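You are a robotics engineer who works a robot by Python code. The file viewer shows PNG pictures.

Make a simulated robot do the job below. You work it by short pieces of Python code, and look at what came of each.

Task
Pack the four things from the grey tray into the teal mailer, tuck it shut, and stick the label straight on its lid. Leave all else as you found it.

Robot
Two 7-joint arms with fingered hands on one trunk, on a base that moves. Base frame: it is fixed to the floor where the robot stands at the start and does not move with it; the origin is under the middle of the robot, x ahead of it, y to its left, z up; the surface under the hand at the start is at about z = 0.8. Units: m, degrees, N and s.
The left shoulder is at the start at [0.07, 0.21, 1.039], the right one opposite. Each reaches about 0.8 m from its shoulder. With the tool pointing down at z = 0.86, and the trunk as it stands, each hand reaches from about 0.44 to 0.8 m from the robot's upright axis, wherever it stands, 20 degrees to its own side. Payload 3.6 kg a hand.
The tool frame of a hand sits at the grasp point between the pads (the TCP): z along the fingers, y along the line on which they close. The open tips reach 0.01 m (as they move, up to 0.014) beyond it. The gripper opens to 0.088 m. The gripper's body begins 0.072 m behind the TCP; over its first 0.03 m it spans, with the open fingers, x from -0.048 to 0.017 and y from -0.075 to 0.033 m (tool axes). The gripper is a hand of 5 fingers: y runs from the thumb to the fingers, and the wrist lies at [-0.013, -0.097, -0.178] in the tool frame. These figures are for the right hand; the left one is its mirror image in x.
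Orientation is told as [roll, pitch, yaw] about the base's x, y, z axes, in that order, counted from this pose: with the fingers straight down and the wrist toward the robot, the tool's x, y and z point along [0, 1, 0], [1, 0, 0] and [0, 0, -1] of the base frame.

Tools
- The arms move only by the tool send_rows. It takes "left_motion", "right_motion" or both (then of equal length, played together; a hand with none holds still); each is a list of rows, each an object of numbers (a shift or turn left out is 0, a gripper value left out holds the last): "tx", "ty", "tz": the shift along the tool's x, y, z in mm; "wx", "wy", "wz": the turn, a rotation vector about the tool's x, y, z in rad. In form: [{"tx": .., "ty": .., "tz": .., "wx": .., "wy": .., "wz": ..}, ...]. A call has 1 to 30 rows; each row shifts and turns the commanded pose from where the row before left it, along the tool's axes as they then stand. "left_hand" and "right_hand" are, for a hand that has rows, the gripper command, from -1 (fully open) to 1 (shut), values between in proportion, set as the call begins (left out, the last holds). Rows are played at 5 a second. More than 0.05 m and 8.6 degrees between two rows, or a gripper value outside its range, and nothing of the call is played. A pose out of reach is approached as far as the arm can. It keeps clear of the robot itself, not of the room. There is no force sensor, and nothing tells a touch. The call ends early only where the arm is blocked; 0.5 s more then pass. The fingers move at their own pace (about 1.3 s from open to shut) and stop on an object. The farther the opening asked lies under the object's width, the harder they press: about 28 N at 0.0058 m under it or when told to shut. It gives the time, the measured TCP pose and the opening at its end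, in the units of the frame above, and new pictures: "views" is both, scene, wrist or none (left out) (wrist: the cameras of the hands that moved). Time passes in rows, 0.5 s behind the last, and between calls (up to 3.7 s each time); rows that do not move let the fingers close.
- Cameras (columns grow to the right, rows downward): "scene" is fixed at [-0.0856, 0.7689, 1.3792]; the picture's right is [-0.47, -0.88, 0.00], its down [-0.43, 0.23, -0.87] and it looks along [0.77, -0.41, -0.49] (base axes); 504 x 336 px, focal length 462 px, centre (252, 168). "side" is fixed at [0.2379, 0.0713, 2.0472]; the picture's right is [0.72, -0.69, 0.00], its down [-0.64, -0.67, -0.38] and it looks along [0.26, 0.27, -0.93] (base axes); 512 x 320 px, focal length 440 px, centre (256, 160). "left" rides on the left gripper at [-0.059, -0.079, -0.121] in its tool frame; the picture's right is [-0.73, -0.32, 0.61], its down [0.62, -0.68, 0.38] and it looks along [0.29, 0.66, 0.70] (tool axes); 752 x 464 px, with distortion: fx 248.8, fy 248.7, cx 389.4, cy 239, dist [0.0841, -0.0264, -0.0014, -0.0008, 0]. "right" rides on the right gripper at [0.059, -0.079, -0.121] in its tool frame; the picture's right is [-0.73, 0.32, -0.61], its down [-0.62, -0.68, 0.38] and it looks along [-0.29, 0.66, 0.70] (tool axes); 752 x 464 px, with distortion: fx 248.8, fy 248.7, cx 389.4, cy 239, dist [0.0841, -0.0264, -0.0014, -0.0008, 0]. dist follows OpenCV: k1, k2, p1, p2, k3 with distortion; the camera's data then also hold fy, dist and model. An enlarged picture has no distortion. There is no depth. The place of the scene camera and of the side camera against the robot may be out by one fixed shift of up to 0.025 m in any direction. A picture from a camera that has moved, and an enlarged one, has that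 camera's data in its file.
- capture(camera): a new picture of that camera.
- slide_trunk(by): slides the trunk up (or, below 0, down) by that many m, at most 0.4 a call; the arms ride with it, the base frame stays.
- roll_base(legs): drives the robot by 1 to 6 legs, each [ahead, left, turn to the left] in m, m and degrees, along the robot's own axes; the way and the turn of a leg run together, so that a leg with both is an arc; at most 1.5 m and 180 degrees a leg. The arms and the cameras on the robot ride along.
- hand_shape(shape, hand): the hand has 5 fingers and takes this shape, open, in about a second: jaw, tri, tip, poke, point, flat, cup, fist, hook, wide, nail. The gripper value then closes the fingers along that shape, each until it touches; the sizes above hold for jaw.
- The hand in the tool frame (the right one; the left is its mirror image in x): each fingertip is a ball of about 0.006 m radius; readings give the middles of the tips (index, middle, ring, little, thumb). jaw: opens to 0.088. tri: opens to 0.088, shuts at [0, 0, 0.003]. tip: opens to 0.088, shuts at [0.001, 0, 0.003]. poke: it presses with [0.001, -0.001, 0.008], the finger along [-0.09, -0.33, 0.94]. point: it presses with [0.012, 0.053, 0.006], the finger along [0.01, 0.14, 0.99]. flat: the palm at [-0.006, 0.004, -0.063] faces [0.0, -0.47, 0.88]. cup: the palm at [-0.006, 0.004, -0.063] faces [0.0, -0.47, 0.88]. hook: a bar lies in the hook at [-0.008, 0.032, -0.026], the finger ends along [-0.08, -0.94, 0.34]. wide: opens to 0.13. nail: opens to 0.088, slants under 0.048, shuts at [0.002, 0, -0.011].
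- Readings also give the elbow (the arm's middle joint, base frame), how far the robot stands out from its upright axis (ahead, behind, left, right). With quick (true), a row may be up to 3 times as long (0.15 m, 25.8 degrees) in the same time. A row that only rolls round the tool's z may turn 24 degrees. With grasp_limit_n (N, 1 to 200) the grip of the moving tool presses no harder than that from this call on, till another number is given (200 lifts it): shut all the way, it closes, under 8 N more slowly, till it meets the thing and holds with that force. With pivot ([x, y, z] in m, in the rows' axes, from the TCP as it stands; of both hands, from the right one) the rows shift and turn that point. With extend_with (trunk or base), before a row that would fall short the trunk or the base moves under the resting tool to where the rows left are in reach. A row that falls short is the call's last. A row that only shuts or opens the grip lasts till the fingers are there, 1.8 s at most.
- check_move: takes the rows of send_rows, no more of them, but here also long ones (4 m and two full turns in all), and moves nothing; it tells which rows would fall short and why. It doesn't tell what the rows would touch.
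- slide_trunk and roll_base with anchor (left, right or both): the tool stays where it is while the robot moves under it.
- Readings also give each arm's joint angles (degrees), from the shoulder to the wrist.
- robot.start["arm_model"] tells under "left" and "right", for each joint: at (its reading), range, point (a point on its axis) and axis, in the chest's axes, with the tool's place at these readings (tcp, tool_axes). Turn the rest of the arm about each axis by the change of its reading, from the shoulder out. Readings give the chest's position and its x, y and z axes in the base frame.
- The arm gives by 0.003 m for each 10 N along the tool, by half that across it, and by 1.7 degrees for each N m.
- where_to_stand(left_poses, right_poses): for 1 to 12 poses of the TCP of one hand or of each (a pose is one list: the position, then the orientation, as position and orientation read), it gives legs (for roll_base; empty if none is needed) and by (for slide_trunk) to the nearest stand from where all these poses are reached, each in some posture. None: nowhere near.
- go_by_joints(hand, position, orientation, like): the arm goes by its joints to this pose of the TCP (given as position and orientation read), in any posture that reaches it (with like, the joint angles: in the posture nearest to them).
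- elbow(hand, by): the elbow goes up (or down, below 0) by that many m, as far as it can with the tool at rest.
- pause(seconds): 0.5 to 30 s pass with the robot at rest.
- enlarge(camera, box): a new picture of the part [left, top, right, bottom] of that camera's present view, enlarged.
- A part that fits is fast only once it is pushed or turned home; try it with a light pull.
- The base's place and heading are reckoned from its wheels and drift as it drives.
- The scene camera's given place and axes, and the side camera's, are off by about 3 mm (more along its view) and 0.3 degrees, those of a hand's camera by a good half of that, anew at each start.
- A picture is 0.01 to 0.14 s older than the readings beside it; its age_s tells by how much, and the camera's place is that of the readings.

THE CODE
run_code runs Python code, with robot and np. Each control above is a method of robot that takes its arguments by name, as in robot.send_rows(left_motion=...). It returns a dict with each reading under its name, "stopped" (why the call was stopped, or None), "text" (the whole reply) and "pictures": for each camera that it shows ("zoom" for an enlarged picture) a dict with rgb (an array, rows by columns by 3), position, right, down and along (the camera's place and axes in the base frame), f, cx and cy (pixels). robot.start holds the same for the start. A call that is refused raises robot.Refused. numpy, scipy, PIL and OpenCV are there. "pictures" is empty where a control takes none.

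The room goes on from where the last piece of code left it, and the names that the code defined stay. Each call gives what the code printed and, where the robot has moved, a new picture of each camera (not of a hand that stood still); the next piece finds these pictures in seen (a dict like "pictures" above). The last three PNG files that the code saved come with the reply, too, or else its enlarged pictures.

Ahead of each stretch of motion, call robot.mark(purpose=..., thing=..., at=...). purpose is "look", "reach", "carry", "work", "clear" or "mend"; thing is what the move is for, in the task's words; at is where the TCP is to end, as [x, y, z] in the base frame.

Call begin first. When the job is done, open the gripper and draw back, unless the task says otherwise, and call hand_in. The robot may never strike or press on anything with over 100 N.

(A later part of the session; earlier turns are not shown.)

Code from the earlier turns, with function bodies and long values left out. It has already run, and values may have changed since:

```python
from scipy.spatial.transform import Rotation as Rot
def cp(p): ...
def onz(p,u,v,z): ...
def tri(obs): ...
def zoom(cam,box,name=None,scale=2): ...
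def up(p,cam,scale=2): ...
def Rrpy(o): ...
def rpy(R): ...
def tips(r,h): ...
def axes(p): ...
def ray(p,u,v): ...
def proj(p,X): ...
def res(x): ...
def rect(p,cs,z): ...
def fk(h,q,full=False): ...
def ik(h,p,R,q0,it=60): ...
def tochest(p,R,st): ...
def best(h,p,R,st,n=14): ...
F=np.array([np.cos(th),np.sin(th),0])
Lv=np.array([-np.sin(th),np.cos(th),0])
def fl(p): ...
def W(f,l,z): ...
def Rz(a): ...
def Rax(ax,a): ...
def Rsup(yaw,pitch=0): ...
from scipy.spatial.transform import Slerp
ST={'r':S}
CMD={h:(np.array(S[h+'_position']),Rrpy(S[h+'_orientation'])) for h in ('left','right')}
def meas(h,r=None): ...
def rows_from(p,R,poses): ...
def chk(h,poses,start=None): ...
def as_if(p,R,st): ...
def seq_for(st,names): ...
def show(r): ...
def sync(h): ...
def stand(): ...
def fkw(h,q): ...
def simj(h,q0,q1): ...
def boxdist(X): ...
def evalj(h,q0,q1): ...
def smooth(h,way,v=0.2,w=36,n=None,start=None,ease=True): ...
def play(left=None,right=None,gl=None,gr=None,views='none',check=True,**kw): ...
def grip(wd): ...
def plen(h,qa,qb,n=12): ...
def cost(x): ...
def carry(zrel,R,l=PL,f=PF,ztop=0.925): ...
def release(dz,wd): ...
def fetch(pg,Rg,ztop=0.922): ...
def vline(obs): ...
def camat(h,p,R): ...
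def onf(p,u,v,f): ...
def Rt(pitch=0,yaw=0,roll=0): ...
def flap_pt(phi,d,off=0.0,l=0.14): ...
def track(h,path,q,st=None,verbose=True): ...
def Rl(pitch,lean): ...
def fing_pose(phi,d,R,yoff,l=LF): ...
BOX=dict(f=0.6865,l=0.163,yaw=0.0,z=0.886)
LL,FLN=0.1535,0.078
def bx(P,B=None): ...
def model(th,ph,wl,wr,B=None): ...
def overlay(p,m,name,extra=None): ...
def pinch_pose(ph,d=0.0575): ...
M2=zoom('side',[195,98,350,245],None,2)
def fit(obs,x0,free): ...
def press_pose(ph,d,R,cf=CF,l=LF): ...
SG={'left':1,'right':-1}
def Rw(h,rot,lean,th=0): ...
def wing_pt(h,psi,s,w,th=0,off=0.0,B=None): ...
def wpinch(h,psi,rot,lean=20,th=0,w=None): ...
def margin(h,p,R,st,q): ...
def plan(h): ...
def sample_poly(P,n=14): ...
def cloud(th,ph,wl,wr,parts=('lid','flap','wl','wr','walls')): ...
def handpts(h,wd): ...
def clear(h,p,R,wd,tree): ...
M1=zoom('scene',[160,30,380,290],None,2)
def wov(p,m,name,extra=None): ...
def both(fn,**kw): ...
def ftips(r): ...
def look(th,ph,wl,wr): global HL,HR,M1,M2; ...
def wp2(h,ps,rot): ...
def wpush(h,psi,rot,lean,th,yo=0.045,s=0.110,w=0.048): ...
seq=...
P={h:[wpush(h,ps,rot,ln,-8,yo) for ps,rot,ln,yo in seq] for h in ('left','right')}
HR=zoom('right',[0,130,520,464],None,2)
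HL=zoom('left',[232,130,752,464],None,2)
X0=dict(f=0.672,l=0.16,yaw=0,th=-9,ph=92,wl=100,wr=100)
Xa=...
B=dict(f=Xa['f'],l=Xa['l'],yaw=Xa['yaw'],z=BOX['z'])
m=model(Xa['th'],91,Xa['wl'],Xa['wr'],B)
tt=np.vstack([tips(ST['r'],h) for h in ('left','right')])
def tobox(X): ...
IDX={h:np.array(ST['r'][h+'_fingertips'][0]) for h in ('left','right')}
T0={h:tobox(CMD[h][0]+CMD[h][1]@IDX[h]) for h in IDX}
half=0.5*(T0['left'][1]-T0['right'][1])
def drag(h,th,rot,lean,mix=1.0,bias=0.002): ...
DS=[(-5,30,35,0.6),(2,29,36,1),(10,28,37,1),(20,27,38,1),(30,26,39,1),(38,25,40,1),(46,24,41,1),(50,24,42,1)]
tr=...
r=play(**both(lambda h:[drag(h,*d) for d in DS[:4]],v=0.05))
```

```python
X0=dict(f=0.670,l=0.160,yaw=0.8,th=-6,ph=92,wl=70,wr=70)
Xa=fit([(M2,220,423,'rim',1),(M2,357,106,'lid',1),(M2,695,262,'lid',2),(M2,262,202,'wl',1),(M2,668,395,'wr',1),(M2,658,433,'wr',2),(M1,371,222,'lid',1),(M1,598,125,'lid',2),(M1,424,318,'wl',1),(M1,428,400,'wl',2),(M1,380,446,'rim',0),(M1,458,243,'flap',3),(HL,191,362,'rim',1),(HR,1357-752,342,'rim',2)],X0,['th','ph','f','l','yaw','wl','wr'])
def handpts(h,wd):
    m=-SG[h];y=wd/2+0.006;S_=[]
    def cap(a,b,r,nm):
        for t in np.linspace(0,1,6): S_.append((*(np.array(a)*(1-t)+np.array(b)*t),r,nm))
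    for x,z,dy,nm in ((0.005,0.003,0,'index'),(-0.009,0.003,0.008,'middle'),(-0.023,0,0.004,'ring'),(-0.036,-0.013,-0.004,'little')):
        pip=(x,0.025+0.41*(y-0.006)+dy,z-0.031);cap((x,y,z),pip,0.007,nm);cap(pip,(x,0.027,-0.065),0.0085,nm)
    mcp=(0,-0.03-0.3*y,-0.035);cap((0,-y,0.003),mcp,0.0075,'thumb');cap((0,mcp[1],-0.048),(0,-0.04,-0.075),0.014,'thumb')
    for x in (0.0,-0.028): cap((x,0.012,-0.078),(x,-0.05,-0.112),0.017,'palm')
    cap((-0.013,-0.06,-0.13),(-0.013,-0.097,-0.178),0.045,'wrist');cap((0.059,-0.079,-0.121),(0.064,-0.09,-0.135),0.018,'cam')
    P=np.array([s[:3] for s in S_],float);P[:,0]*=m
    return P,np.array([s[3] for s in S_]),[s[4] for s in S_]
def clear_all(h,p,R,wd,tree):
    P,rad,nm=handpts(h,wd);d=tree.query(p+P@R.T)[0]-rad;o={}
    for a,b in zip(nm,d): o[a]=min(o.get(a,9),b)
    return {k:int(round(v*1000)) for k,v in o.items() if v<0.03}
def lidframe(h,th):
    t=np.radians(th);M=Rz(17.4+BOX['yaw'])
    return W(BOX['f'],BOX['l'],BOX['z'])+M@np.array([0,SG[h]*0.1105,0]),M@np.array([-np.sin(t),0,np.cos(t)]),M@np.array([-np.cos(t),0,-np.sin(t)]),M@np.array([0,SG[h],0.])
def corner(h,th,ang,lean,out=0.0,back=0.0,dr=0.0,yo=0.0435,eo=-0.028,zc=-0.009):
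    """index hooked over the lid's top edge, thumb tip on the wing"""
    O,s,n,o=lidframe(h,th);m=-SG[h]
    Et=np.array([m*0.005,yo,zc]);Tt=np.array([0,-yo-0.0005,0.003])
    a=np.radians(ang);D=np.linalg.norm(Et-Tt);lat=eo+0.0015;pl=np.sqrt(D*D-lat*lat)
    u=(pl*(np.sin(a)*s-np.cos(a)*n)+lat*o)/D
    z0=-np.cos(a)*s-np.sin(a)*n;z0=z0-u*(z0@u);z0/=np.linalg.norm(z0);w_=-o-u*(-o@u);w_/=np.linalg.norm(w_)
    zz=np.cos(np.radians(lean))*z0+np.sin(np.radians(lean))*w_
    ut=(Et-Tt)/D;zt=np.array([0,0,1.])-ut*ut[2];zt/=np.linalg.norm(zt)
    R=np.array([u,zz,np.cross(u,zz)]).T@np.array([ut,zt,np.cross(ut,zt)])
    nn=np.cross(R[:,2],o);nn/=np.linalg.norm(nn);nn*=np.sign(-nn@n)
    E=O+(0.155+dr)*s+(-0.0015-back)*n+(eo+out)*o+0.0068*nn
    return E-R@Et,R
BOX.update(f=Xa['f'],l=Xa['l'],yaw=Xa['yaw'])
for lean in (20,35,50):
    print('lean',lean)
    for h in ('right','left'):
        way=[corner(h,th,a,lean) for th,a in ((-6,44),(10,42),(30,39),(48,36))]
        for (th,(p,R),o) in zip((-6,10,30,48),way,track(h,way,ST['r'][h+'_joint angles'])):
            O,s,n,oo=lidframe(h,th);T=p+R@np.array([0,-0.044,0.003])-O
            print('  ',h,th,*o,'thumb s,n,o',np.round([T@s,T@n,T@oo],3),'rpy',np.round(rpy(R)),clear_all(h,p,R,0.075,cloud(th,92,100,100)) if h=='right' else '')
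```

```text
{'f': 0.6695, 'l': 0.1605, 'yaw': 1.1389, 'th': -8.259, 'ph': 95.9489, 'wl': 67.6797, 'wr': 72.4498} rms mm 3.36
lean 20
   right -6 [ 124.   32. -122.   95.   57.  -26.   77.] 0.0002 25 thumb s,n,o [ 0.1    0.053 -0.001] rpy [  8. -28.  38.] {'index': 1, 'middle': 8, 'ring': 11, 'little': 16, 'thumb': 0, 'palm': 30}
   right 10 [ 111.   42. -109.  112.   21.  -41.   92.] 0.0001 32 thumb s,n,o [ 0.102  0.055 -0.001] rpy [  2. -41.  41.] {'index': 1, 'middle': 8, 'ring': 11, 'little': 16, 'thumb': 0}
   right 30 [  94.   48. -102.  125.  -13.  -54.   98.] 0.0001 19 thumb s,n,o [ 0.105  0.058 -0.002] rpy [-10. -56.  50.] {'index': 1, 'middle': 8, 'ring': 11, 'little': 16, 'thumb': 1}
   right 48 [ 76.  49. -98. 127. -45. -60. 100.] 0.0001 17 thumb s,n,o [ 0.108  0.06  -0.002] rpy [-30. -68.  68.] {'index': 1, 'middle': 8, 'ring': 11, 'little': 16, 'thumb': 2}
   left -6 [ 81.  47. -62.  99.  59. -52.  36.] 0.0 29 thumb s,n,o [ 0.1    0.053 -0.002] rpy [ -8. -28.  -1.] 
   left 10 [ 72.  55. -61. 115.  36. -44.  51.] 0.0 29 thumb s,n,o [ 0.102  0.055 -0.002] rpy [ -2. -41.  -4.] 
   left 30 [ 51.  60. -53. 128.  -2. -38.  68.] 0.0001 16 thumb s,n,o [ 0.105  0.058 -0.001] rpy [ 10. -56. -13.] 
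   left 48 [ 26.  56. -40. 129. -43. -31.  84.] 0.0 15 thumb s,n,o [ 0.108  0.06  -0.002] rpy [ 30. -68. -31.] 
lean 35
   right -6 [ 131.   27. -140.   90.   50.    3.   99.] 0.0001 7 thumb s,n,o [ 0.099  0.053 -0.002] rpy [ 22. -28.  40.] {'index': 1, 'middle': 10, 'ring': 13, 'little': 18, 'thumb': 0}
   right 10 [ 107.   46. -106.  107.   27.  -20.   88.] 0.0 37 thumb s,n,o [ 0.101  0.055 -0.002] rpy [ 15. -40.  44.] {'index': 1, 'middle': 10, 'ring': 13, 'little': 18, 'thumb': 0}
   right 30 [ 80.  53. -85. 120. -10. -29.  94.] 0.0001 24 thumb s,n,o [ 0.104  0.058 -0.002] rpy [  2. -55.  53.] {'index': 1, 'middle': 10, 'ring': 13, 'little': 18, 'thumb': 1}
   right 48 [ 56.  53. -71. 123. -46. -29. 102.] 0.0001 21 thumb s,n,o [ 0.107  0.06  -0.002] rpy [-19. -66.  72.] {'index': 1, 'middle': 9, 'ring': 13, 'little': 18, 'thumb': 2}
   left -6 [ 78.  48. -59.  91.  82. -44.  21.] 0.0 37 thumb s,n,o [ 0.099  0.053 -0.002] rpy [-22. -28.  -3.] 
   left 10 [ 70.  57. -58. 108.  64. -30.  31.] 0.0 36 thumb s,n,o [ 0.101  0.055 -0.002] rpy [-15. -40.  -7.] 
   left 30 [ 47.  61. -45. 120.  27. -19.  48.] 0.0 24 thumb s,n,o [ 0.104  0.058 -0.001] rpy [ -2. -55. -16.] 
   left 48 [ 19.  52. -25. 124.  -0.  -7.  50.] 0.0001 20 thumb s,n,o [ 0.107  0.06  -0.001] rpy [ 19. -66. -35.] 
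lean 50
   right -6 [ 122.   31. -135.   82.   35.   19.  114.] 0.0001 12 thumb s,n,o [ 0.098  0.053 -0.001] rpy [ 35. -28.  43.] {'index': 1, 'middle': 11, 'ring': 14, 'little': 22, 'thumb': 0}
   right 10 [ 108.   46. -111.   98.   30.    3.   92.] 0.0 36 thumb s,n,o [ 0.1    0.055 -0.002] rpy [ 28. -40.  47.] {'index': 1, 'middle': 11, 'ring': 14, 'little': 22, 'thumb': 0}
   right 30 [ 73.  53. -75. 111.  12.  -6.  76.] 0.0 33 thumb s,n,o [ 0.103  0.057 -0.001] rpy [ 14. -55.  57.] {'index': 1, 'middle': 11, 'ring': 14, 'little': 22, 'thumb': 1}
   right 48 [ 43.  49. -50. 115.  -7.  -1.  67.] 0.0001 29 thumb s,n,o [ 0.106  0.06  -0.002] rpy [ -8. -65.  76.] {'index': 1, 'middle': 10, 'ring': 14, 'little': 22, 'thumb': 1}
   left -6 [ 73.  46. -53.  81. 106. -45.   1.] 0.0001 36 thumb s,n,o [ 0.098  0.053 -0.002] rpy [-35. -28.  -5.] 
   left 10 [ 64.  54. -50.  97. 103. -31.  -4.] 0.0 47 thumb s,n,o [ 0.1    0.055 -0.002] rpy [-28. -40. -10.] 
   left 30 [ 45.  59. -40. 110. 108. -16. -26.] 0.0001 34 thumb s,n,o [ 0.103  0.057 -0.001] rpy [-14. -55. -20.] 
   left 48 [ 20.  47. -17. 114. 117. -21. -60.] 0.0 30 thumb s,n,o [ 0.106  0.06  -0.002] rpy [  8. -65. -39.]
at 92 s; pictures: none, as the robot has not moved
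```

```python
TH0=-7.0
def mixR(a,b,t): return Slerp([0,1],Rot.from_matrix([a,b]))(t).as_matrix()
def wayc(h):
    sg=SG[h];pc,Rc=corner(h,TH0,44,20,out=0.04,back=0.009)
    p2,_=corner(h,TH0,44,20,out=0.062,back=-0.022,dr=0.014)
    return [(W(0.565,BOX['l']+sg*0.15,1.015),mixR(CMD[h][1],Rc,0.5),0.18),(p2,mixR(CMD[h][1],Rc,0.9),0.16),(pc,Rc,0.1),(*corner(h,TH0,44,20,out=0.018,back=0.006),0.06),(*corner(h,TH0,44,20,out=0.0,back=0.004),0.05)]
P=both(wayc);tr=cloud(TH0,93,68,72)
for a,b in zip(P['left'],P['right']): print(fl(a[0]),clear_all('left',*a,0.075,tr),'|',fl(b[0]),clear_all('right',*b,0.075,tr))
def tail(h): return [corner(h,th,a,20) for th,a in ((10,42),(30,39),(48,36))]
print(robot.check_move(**{h+'_motion':rows_from(*CMD[h],P[h]+tail(h)) for h in P})['text'][:200])
```

```text
[0.5444 0.2559 0.9753] {'index': 27, 'middle': 21, 'ring': 23, 'little': 30} | [0.5395 0.0606 0.9744] {'index': 29, 'middle': 26, 'ring': 29}
[0.5496 0.2717 0.9874] {'index': 16, 'middle': 12, 'ring': 14, 'little': 28} | [0.5397 0.0436 0.9868] {'index': 24, 'middle': 23, 'ring': 28}
[0.555  0.2865 0.9985] {'index': 6, 'middle': 7, 'ring': 16} | [0.5446 0.0286 0.9982] {'index': 19, 'middle': 22}
[0.5601 0.2996 1.0078] {'index': 4, 'middle': 11, 'ring': 23} | [0.5534 0.0172 1.0077] {'index': 15, 'middle': 21}
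[0.5651 0.3107 1.0151] {'index': 13, 'middle': 18} | [0.5651 0.0105 1.0151] {'index': 14, 'middle': 20}
[0.5798 0.3186 1.0214] {'index': 21, 'middle': 28} | [0.5853 0.0059 1.0214] {'index': 20, 'middle': 26}
[0.6059 0.3221 1.0269] {'index': 28} | [0.6133 0.0018 1.0269] {'index': 27}
[0.6324 0.321  1.0303] {'thumb': 24} | [0.6392 0.0002 1.0302] {'thumb': 26}
[0.6516 0.3147 1.0276] {'index': 21, 'thumb': 17} | [0.6565 0.0043 1.0278] {'index': 22, 'thumb': 24}
[0.6674 0.3032 1.0159] {'index': 15, 'middle': 28, 'thumb': 14} | [0.6719 0.0164 1.0161] {'index': 15, 'middle': 29, 'thumb': 20}
[0.671  0.2932 1.013 ] {'index': 10, 'middle': 23, 'thumb': 8} | [0.677  0.0286 1.013 ] {'index': 10, 'middle': 23, 'thumb': 11}
[0.6692 0.281  1.0132] {'index': 6, 'middle': 16, 'ring': 25, 'thumb': -4} | [0.6742 0.0403 1.0132] {'index': 7, 'middle': 16, 'ring': 25, 'thumb': -1}
[0.6679 0.2702 1.0134] {'index': 5, 'middle': 13, 'ring': 18, 'little': 27, 'thumb': -2} | [0.6722 0.0508 1.0134] {'index': 5, 'middle': 13, 'ring': 18, 'little': 27, 'thumb': -6}
[0.667  0.261  1.0135] {'index': 5, 'middle': 12, 'ring': 15, 'little': 21, 'thumb': 7} | [0.671  0.06   1.0135] {'index': 5, 'middle': 12, 'ring': 15, 'little': 21, 'thumb': 2}
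[0.6668 0.2576 1.0136] {'index': 4, 'middle': 12, 'ring': 14, 'little': 19, 'thumb': 7} | [0.6706 0.0634 1.0136] {'index': 4, 'middle': 12, 'ring': 14, 'little': 19, 'thumb': 6}
every row is in reach
left fingertips at the last pose, as now bent (base frame): [[0.469, 0.395, 0.991], [0.47, 0.408, 0.998], [0.468, 0.422, 1.002], [0.454, 0.435, 1.006], [0.439, 0.418, 0.91]]
righ
at 92 s; pictures: scene, side
```

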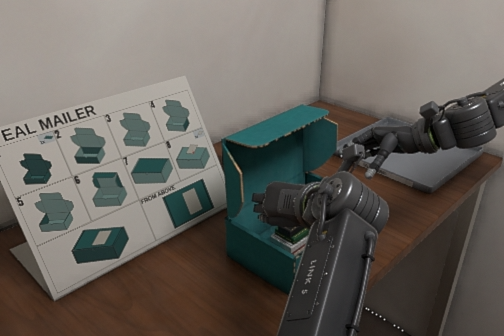

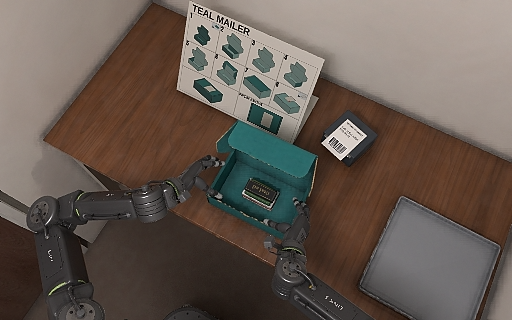

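```python
TH0=-7.5
def wayc(h):
    sg=SG[h];pc,Rc=corner(h,TH0,44,20,out=0.04,back=0.009)
    p2,_=corner(h,TH0,44,20,out=0.062,back=-0.022,dr=0.014)
    return [(W(0.553,BOX['l']+sg*0.155,1.012),mixR(CMD[h][1],Rc,0.45),0.18),(p2,mixR(CMD[h][1],Rc,0.9),0.16),(pc,Rc,0.1),(*corner(h,TH0,44,20,out=0.018,back=0.006),0.06),(*corner(h,TH0,44,20,out=-0.001,back=0.003),0.05)]
P=both(wayc)
print([min(list(clear_all('left',*a,0.075,tr).values())+[30]) for a in P['left']])
robot.mark(purpose='mend',thing='side wings and lid of the mailer',at=[float(x) for x in P['right'][-1][0]])
r=play(**P,gl=grip(0.075),gr=grip(0.075));ftips(r);print(r['right_fingertips'],r['left_fingertips'])
look(-7,92,100,100)
```

```text
[23, 16, 14, 16, 21, 26, 30, 23, 17, 14, 7, -5, -1, 5, 5]
t 95.8 stopped None base [-0.0134, 0.1119, 17.8] chest z 1.0405
left [0.5581, 0.4439, 1.0146] [0.6653 0.2567 1.0146] [-8.5, -26.7, -0.6] w 0.0749 q [75.7, 43.7, -53.7, 96.7, 58.0, -57.0, 31.9] elb [0.3216 0.5186 0.9969]
right [0.6197, 0.2599, 1.0123] [0.6691 0.0627 1.0123] [8.8, -26.2, 37.4] w 0.071 q [121.3, 32.2, -118.9, 93.5, 62.1, -27.4, 70.5] elb [ 0.3272 -0.2384  1.1668]
left err [-1.6057  0.1091  0.8833] 0.41
right err [-1.6689 -1.698  -1.4167] 0.33
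left [[0.7004, 0.2396, 1.0308], [0.7067, 0.2525, 1.0302], [0.7104, 0.2658, 1.0315], [0.7103, 0.2814, 1.0411], [0.6297, 0.2703, 0.9929]]
right [[0.7034, 0.0799, 1.0272], [0.7069, 0.0675, 1.026], [0.7116, 0.0548, 1.0266], [0.7133, 0.039, 1.0352], [0.6418, 0.052, 0.9941]]
[[0.0039, 0.0408, 0.0041], [-0.0089, 0.0394, 0.0028], [-0.0223, 0.0398, 0.0002], [-0.0361, 0.0401, -0.0114], [-0.0013, -0.0343, 0.0033]] [[-0.0049, 0.0418, 0.0036], [0.0093, 0.0433, 0.003], [0.0228, 0.0434, -0.0005], [0.0358, 0.0433, -0.0133], [0.0022, -0.0438, 0.002]]
at 96 s; pictures: scene, right, left, side, a.png, b.png, c.png
```

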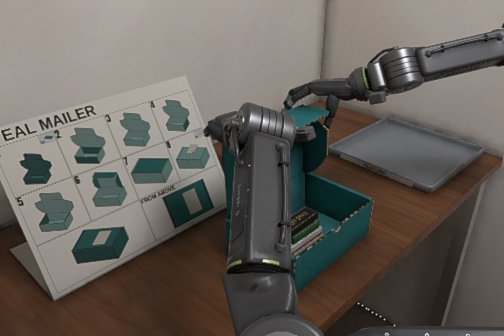

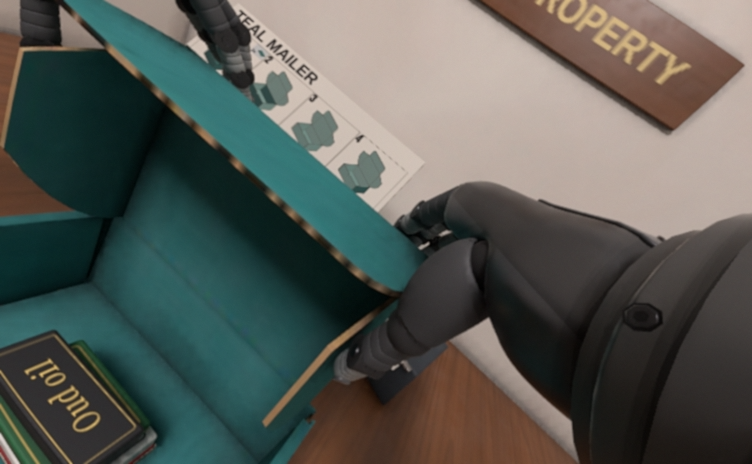

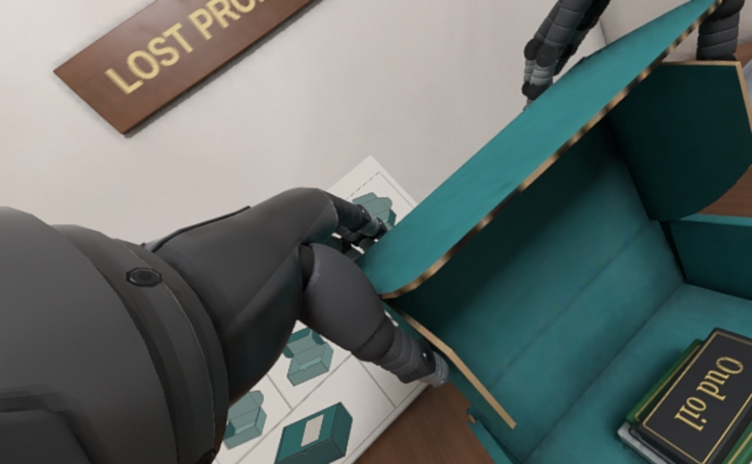

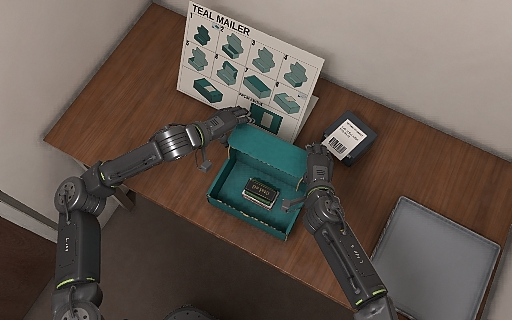

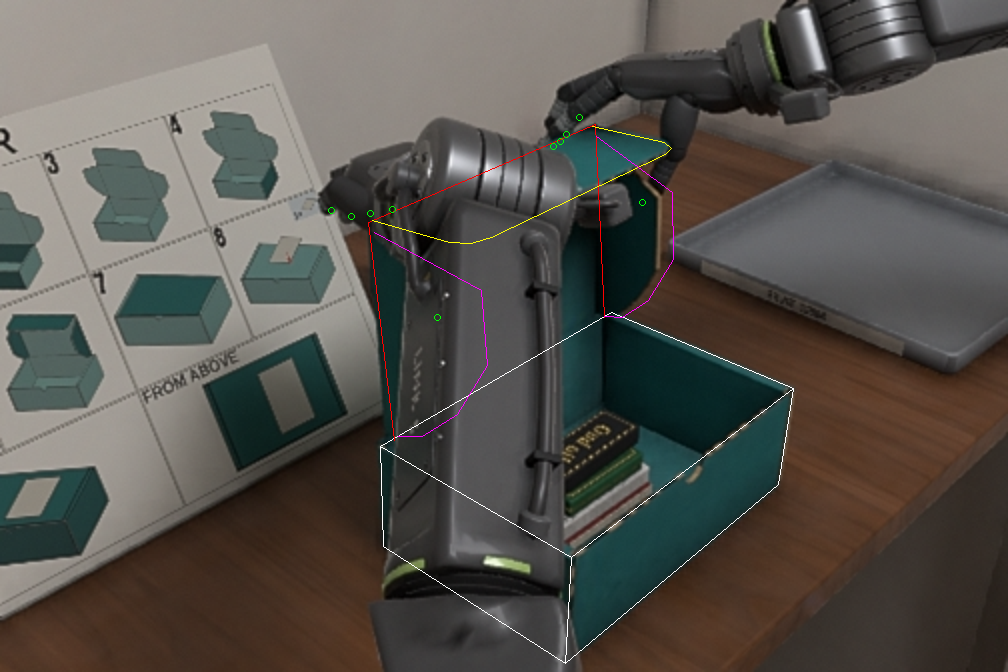

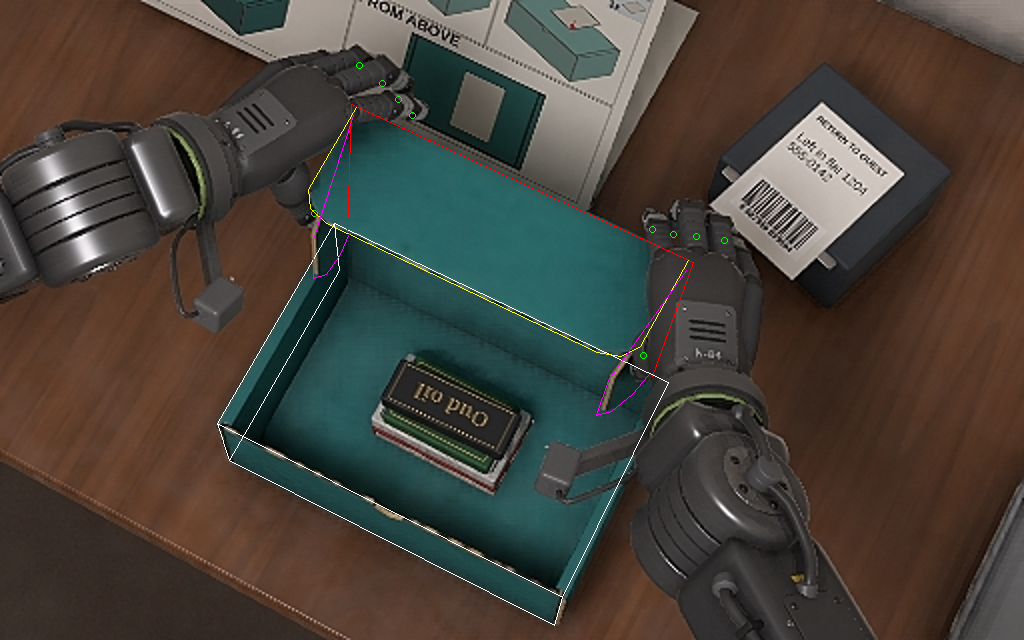

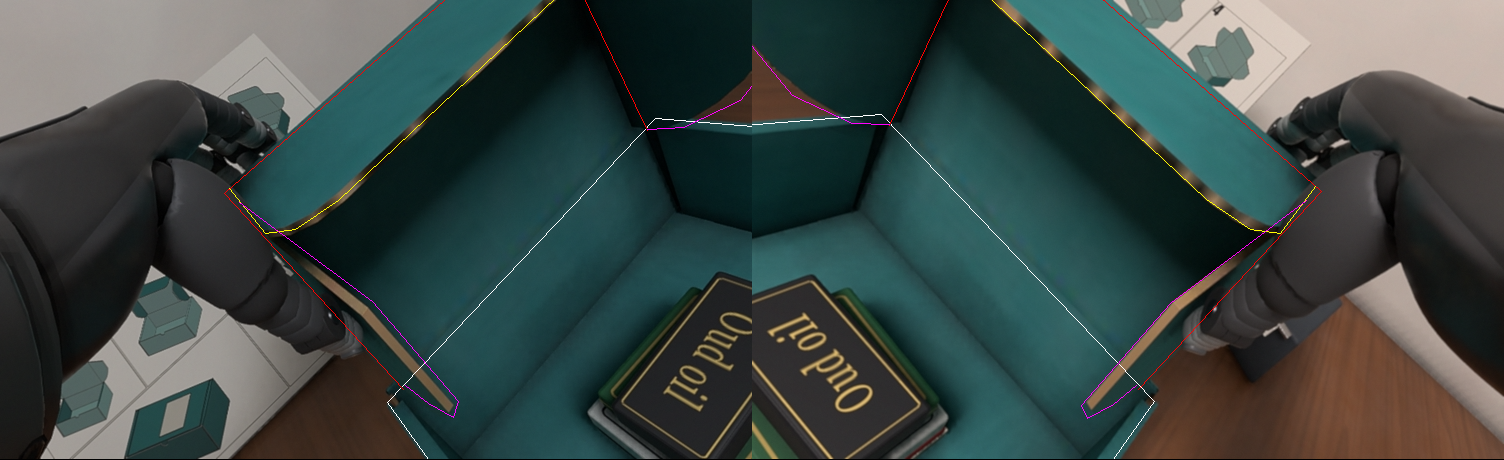

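```python
robot.mark(purpose='work',thing='lid of the mailer',at=[float(x) for x in corner('right',48,36,20)[0]])
CS=[(-1,43.5,0.001,-0.001),(6,43,0,-0.002),(14,42,0,-0.003),(21,41,0,-0.003),(28,40,0,-0.003),(35,39,0,-0.003),(42,38,0,-0.003),(48,37,0,-0.003)]
def cw(h,c): return corner(h,c[0],c[1],20,out=-0.002,back=c[2],dr=c[3])
r=play(**both(lambda h:[cw(h,c) for c in CS[:5]],v=0.05,w=22));ftips(r)
look(26,92,100,100)
```

```text
t 99.1 stopped None base [-0.0134, 0.1119, 17.8] chest z 1.0437
left [0.4854, 0.4189, 0.987] [0.5885 0.2546 0.987 ] [9.1, -55.3, -12.3] w 0.0748 q [44.1, 55.4, -43.5, 126.8, 3.9, -38.4, 57.6] elb [0.2348 0.5625 0.9215]
right [0.5451, 0.2383, 0.9845] [0.5914 0.0644 0.9845] [-8.5, -55.5, 48.9] w 0.0739 q [96.7, 46.4, -105.2, 123.8, -13.5, -54.1, 100.9] elb [ 0.3226 -0.3019  1.0639]
left err [-0.7564  0.5382  0.9756] 0.23
right err [-1.5761  0.5441 -1.5244] 0.24
left [[0.6114, 0.2372, 1.0208], [0.6157, 0.2501, 1.0217], [0.6181, 0.2635, 1.025], [0.6129, 0.2789, 1.0333], [0.5682, 0.2668, 0.9491]]
right [[0.6125, 0.0829, 1.0179], [0.6189, 0.0696, 1.0191], [0.6219, 0.0563, 1.0229], [0.6165, 0.0403, 1.0319], [0.5717, 0.0528, 0.9463]]
at 99 s; pictures: scene, right, left, side, a.png, b.png, c.png
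```

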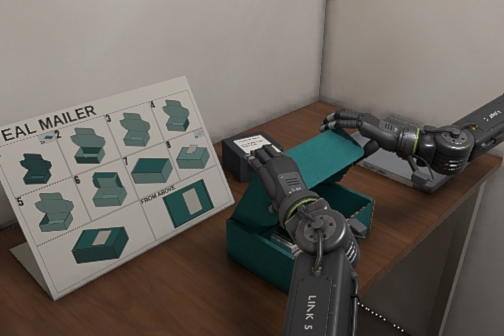

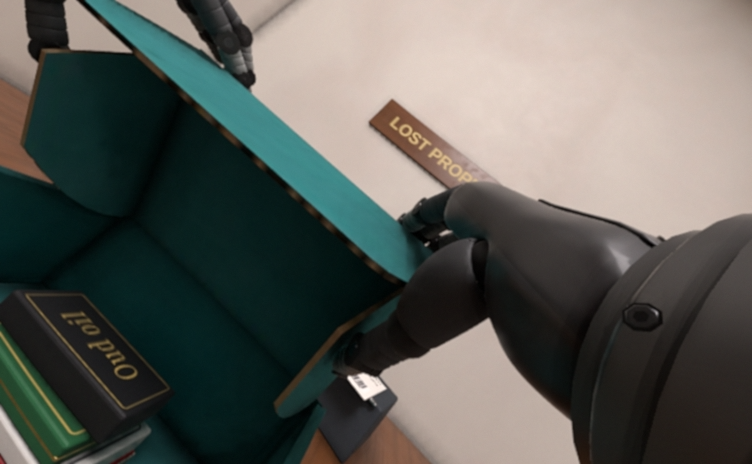

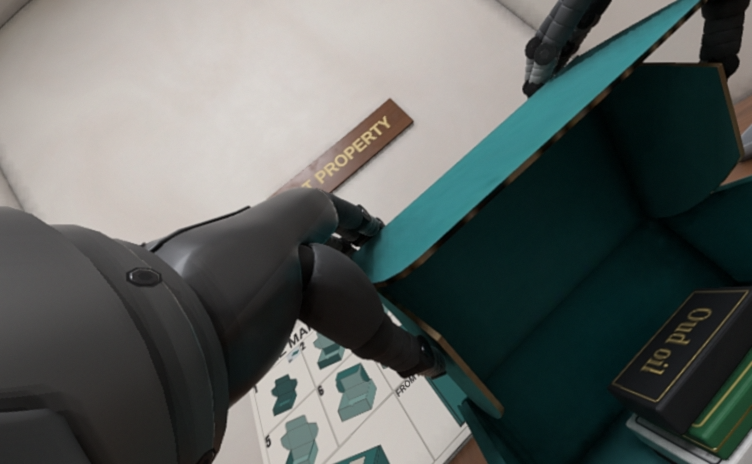

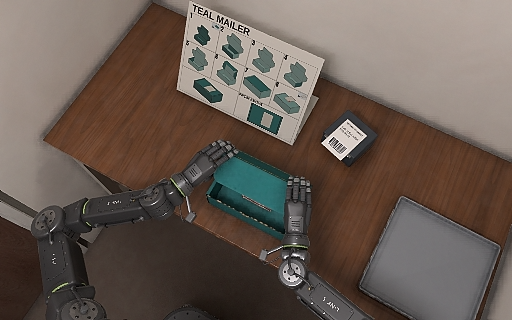

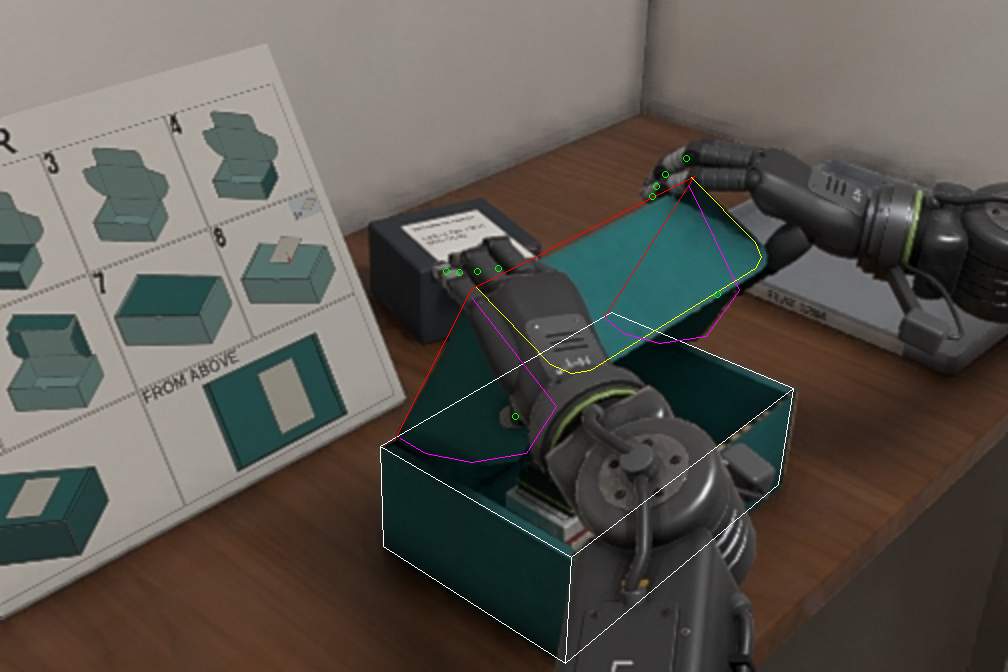

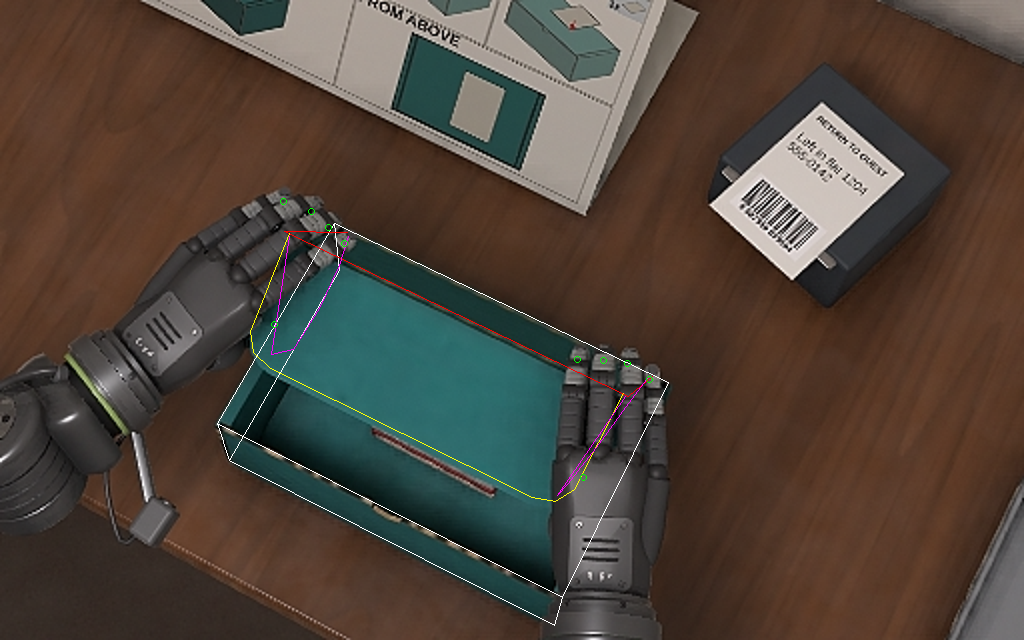

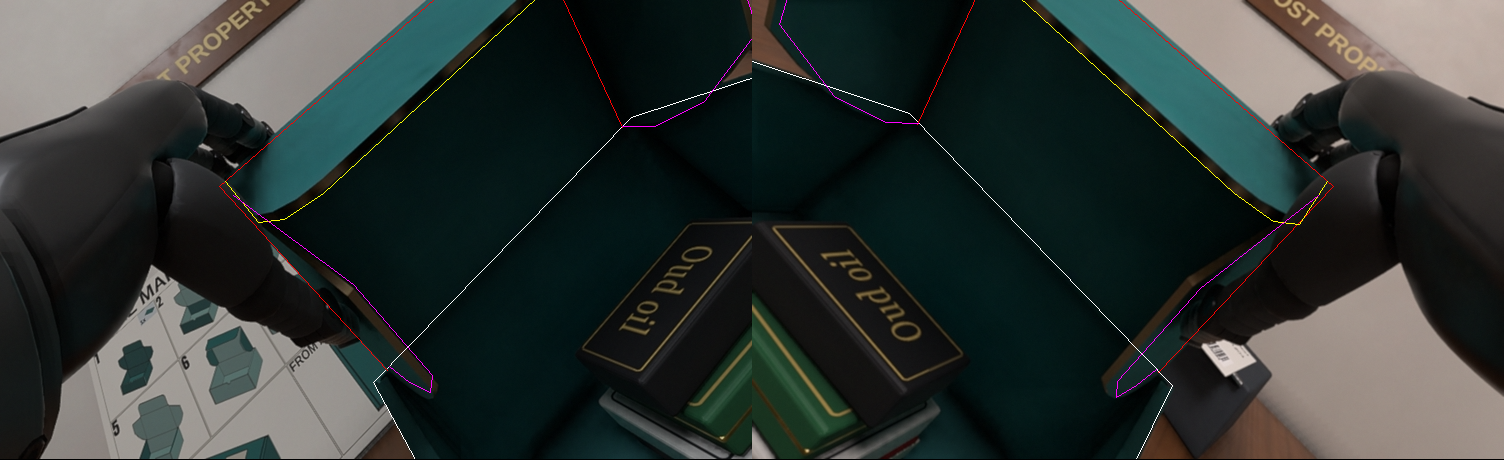

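```python
def endc(h): return [cw(h,c) for c in CS[5:7]]+[corner(h,46,37,20,out=0.002,dr=-0.003),corner(h,48,36,20,out=0.009,dr=-0.003)]
tr=cloud(48,92,90,90);print(clear_all('right',*endc('right')[-1],0.075,tr))
r=play(**both(endc,v=0.05,w=22));ftips(r)
look(48,92,90,90)
```

```text
{'index': 0, 'middle': 8, 'ring': 11, 'little': 20, 'thumb': 0}
t 101.2 stopped None base [-0.0134, 0.1119, 17.8] chest z 1.0417
left [0.4509, 0.4172, 0.9533] [0.555  0.2633 0.9533] [30.6, -67.8, -31.7] w 0.077 q [15.8, 49.1, -27.2, 129.0, -34.9, -23.3, 70.2] elb [0.1702 0.547  0.8449]
right [0.5206, 0.2193, 0.9511] [0.5624 0.0536 0.9511] [-30.2, -67.3, 68.2] w 0.071 q [85.0, 48.5, -109.0, 126.4, -45.5, -63.5, 106.6] elb [ 0.3137 -0.3101  1.0119]
left err [-1.9955 -1.1293  0.3228] 0.3
right err [ 1.1165  1.3735 -1.8772] 0.44
left [[0.5669, 0.2457, 0.9916], [0.5716, 0.2587, 0.9942], [0.5731, 0.272, 0.998], [0.5659, 0.2874, 1.0046], [0.547, 0.275, 0.9113]]
right [[0.5737, 0.0715, 0.9868], [0.5795, 0.0589, 0.9918], [0.5814, 0.0457, 0.9963], [0.5738, 0.0296, 1.0035], [0.5531, 0.0417, 0.9102]]
at 101 s; pictures: scene, right, left, side, a.png, b.png, c.png
```

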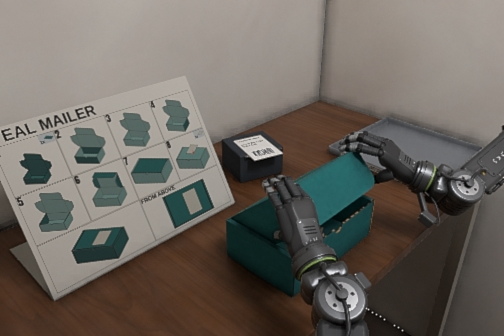

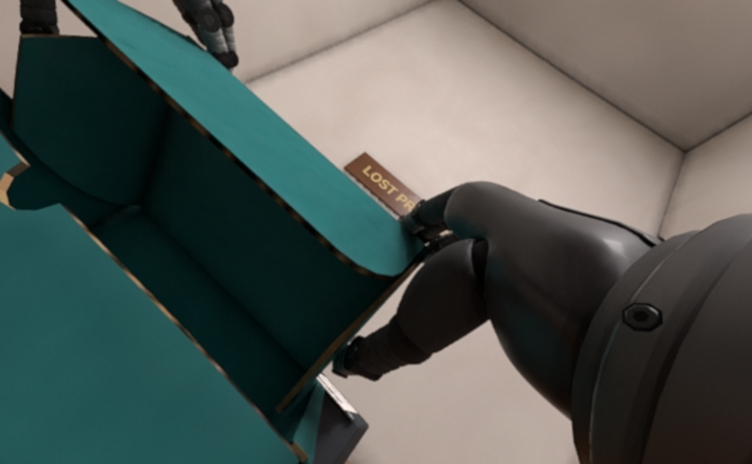

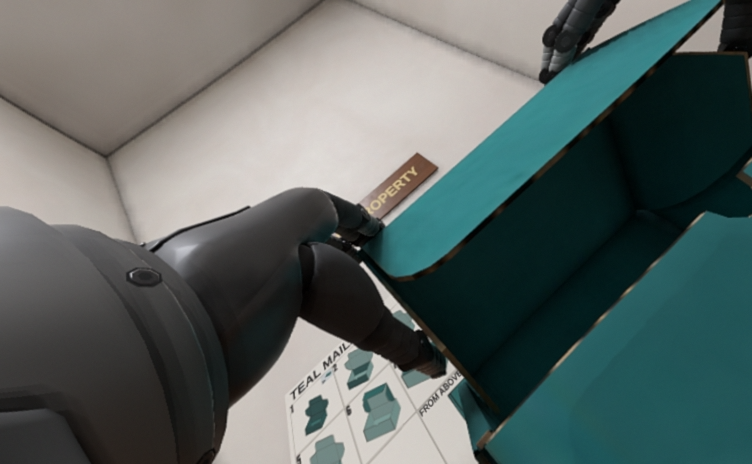

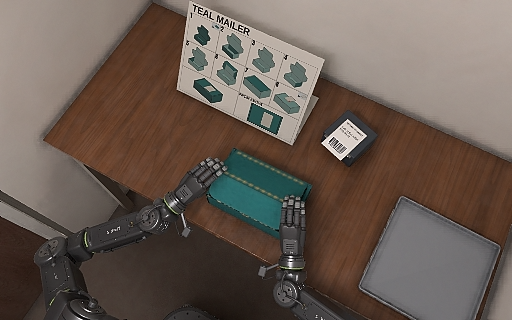

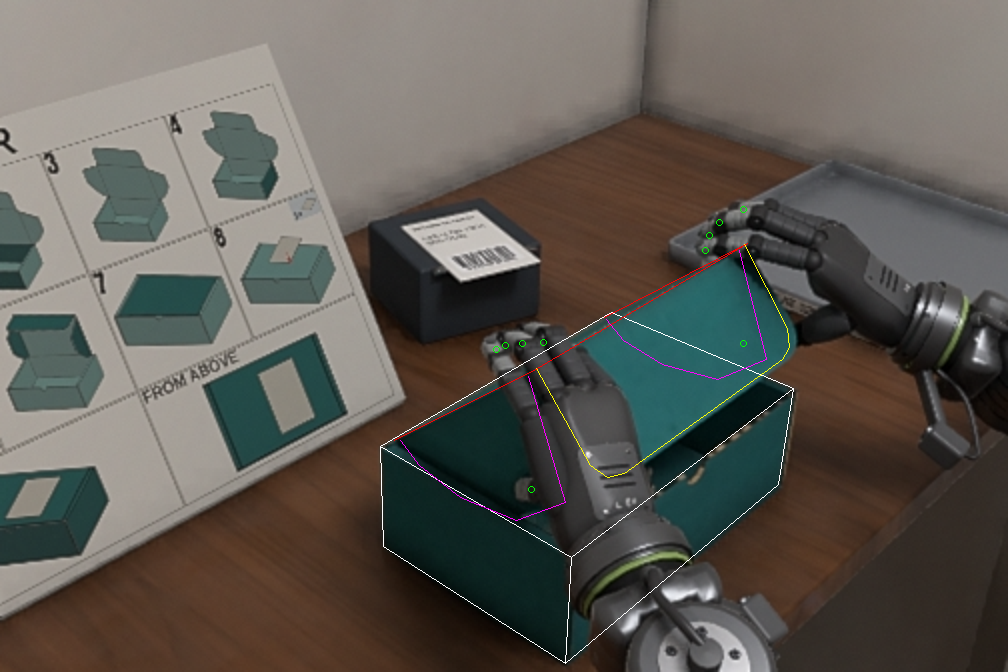

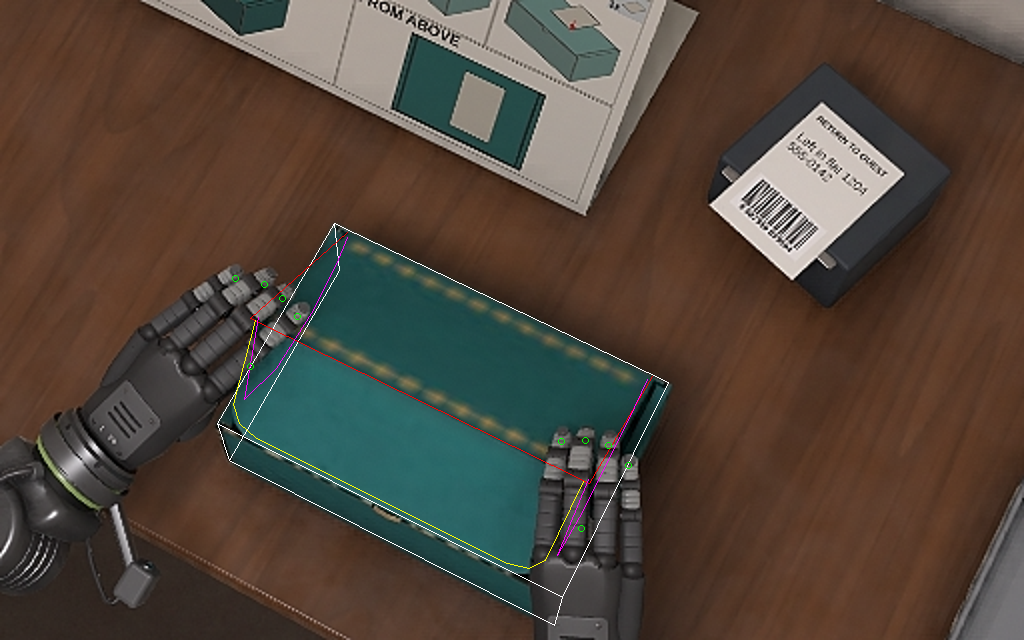

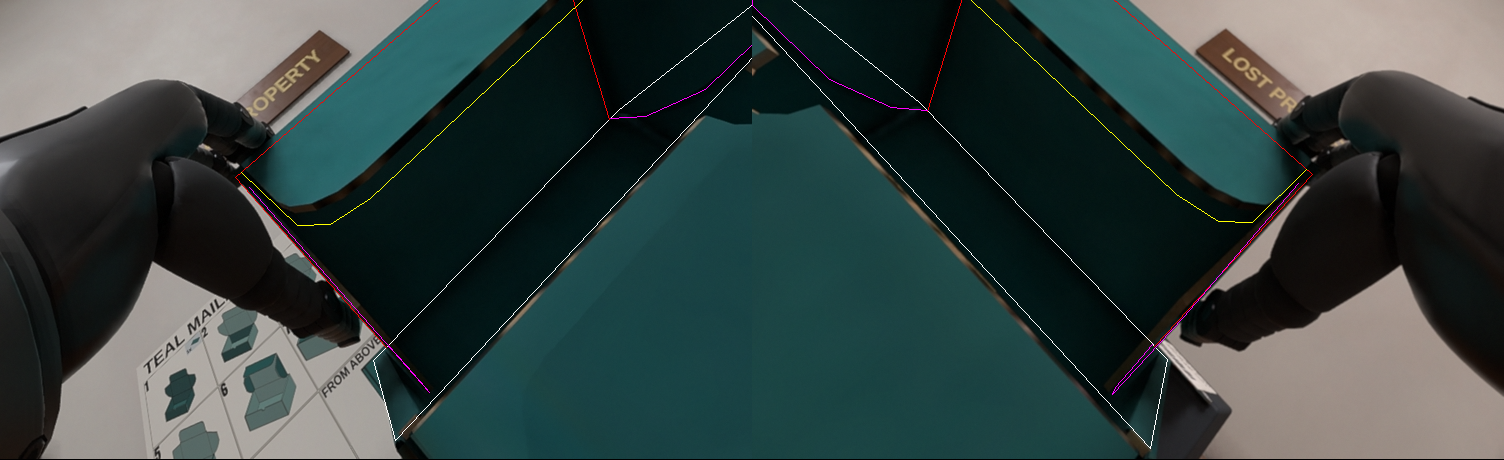

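```python
def clampp(th,ph=113,d=0.040,lc=-0.04,lean=25,back=0.0,lift=0.0,wd=0.040,lag=0.0,h='right'):
    O,s,n,o=lidframe(h,th);O=O-0.1105*o;lv=Rz(BOX['yaw'])@Lv;a=np.radians(ph)
    e=np.cos(a)*s+np.sin(a)*n;no=np.sin(a)*s-np.cos(a)*n
    T=O+LL*s+d*e+0.0078*no+lc*lv
    D=wd+0.0125;dn=-0.0072-(T-O)@n;ds=-np.sqrt(max(D*D-dn*dn,0));y=(ds*s+dn*n)/D
    z=np.cross(lv,y);z*=np.sign(-z@s)
    R=np.array([np.cross(y,z),y,z]).T@Rax([0,1,0],lean)
    return T-R@np.array([0,-D/2,0.003])+back*s-lift*n,R
tr=cloud(48,89,90,90)
def wayf():
    p,R=CMD['right'];pc,Rc=clampp(48,back=0.03,lift=0.006,lc=-0.105)
    return [(p+np.array([0,0,0.014])-0.008*Lv-0.006*F,mixR(R,Rc,0.12),0.08),(clampp(48,back=0.028,lift=0.006,lc=-0.128)[0],mixR(R,Rc,0.7),0.12),(*clampp(48,back=0.028,lift=0.006,lc=-0.075),0.12),(*clampp(48,back=0.02,lift=0.004,lc=-0.045),0.08),(*clampp(48),0.04)]
pf=smooth('right',wayf())
for i,a in enumerate(pf): print(fl(a[0]),np.round(rpy(a[1])),clear_all('right',*a,max(0.04,0.075-0.0135*(i+1)),tr))
way=[clampp(t) for t in (48,55,60,66)]
for (p,R),o,t in zip(way,track('right',way,ST['r']['right_joint angles']),(48,55,60,66)): print(t,fl(p),np.round(rpy(R)),*o,clear_all('right',p,R,0.04,cloud(t,113,90,90)))
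print(chk('right',pf+way[1:])[:300])
```

```text
[0.5588 0.049  0.9587] [-25. -67.  63.] {'index': 0, 'middle': 7, 'ring': 13, 'little': 23, 'thumb': 1}
[0.5543 0.0428 0.969 ] [-12. -63.  51.] {'index': 3, 'middle': 8, 'ring': 18, 'thumb': 4}
[0.5513 0.0378 0.9761] [ -1. -58.  41.] {'index': 3, 'middle': 10, 'ring': 22, 'thumb': 9}
[0.549  0.0334 0.9821] [  6. -53.  34.] {'index': 7, 'middle': 16, 'ring': 28, 'thumb': 13}
[0.547  0.0301 0.9865] [ 12. -46.  29.] {'index': 11, 'middle': 19, 'thumb': 15}
[0.545  0.0286 0.9887] [ 16. -40.  25.] {'index': 12, 'middle': 21, 'thumb': 17}
[0.5431 0.0358 0.9889] [ 20. -34.  22.] {'index': 9, 'middle': 14, 'ring': 26, 'thumb': 13}
[0.5425 0.0626 0.9889] [ 23. -27.  20.] {'index': 7, 'middle': 5, 'ring': 5, 'little': 18, 'thumb': 10}
[0.5436 0.086  0.9887] [ 25. -22.  19.] {'index': 7, 'middle': 5, 'ring': 3, 'little': 6, 'thumb': 11}
[0.5457 0.104  0.9854] [ 25. -22.  19.] {'index': 6, 'middle': 4, 'ring': 3, 'little': 5, 'thumb': 7}
[0.5477 0.1132 0.9807] [ 25. -22.  19.] {'index': 4, 'middle': 2, 'ring': 1, 'little': 3, 'thumb': 2}
[0.5513 0.1168 0.9752] [ 25. -22.  19.] {'index': 3, 'middle': 0, 'ring': -1, 'little': 2, 'thumb': -4}
[0.5566 0.1176 0.9686] [ 25. -22.  19.] {'index': 2, 'middle': -1, 'ring': -2, 'little': 0, 'thumb': -5, 'palm': 23}
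[0.5593 0.117  0.9657] [ 25. -22.  19.] {'index': 1, 'middle': -2, 'ring': -3, 'little': 0, 'thumb': -5, 'palm': 20}
48 [0.5593 0.117  0.9657] [ 25. -22.  19.] [100.  36. -95. 120.  37. -62. 104.] 0.0 19 {'index': 1, 'middle': -2, 'ring': -3, 'little': 0, 'thumb': 0, 'palm': 20}
55 [0.5504 0.1169 0.9515] [ 25. -29.  19.] [ 98.  37. -98. 125.  23. -64. 111.] 0.0001 17 {'index': 1, 'middle': -2, 'ring': -3, 'little': 0, 'thumb': 0, 'palm': 20}
60 [0.5451 0.1168 0.9408] [ 25. -34.  19.] [  95.   37. -100.  127.   12.  -67.  114.] 0.0 14 {'index': 1, 'middle': -2, 'ring': -3, 'little': 0, 'thumb': 0, 'palm': 20}
66 [0.5401 0.1167 0.9274] [ 25. -40.  19.] [  89.   37. -100.  129.   -0.  -70.  114.] 0.0001 11 {'index': 1, 'middle': -2, 'ring': -3, 'little': 0, 'thumb': 0, 'palm': 20}
every row is in reach
right fingertips at the last pose, as now bent (base frame): [[0.508, 0.289, 0.952], [0.517, 0.278, 0.949], [0.525, 0.266, 0.947], [0.526, 0.248, 0.952], [0.448, 0.264, 0.897]]
at 101 s; pictures: scene, side
```

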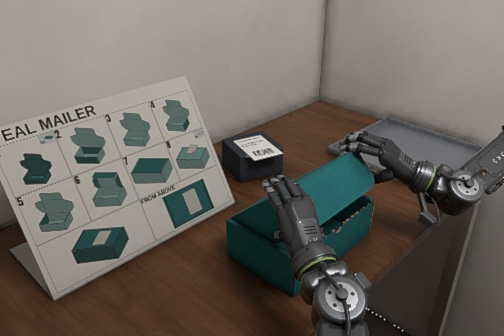

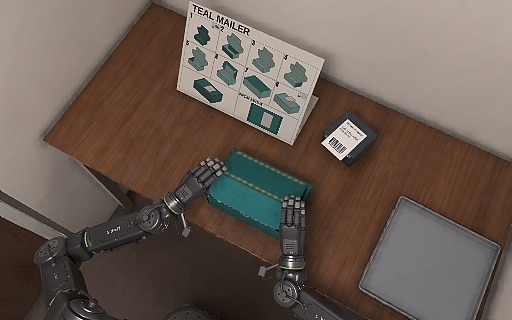

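```python
def wayf():
    p,R=CMD['right'];pc,Rc=clampp(48,back=0.03,lift=0.008,lc=-0.105)
    return [(p+np.array([0,0,0.017])-0.008*Lv-0.004*F,mixR(R,Rc,0.12),0.1),(clampp(48,back=0.028,lift=0.009,lc=-0.127)[0],mixR(R,Rc,0.7),0.12),(*clampp(48,back=0.028,lift=0.008,lc=-0.075),0.12),(*clampp(48,back=0.02,lift=0.005,lc=-0.045),0.08),(*clampp(48,114,lift=0.002),0.04)]
pf=smooth('right',wayf())
robot.mark(purpose='work',thing='front flap of the mailer',at=[float(x) for x in pf[-1][0]])
r=play(right=pf,gr=grip(0.04));ftips(r);print(r['right_fingertips'])
look(48.5,112,90,90)
HL=zoom('left',[330,0,752,464],None,2);wov(HL,model(48.5,112,90,90),'b.png')
```

```text
t 104.7 stopped None base [-0.0134, 0.1119, 17.8] chest z 1.0401
left [0.4506, 0.4171, 0.9534] [0.5547 0.2633 0.9534] [30.7, -67.7, -31.7] w 0.0717 q [16.2, 49.5, -27.5, 129.2, -34.8, -23.6, 70.4] elb [0.1725 0.5467 0.8448]
right [0.4977, 0.2785, 0.9662] [0.5582 0.1169 0.9662] [24.8, -21.5, 18.7] w 0.0404 q [105.1, 36.1, -99.7, 119.9, 37.8, -59.4, 107.3] elb [ 0.3432 -0.2584  1.1037]
right err [-3.083  -0.1495 -0.4468] 0.27
left [[0.5661, 0.2464, 0.9901], [0.5714, 0.2586, 0.9943], [0.5728, 0.2719, 0.9981], [0.5656, 0.2873, 1.0047], [0.5451, 0.2746, 0.9119]]
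right [[0.5827, 0.1235, 0.9746], [0.5853, 0.1114, 0.9692], [0.5867, 0.0965, 0.967], [0.5875, 0.0811, 0.9714], [0.5335, 0.1174, 0.9537]]
[[0.005, 0.026, 0.0036], [-0.0086, 0.0262, 0.0039], [-0.0231, 0.0264, -0.0002], [-0.0355, 0.0284, -0.0102], [-0.0001, -0.0276, 0.0028]]
at 105 s; pictures: scene, right, left, side, a.png, c.png, b.png
```

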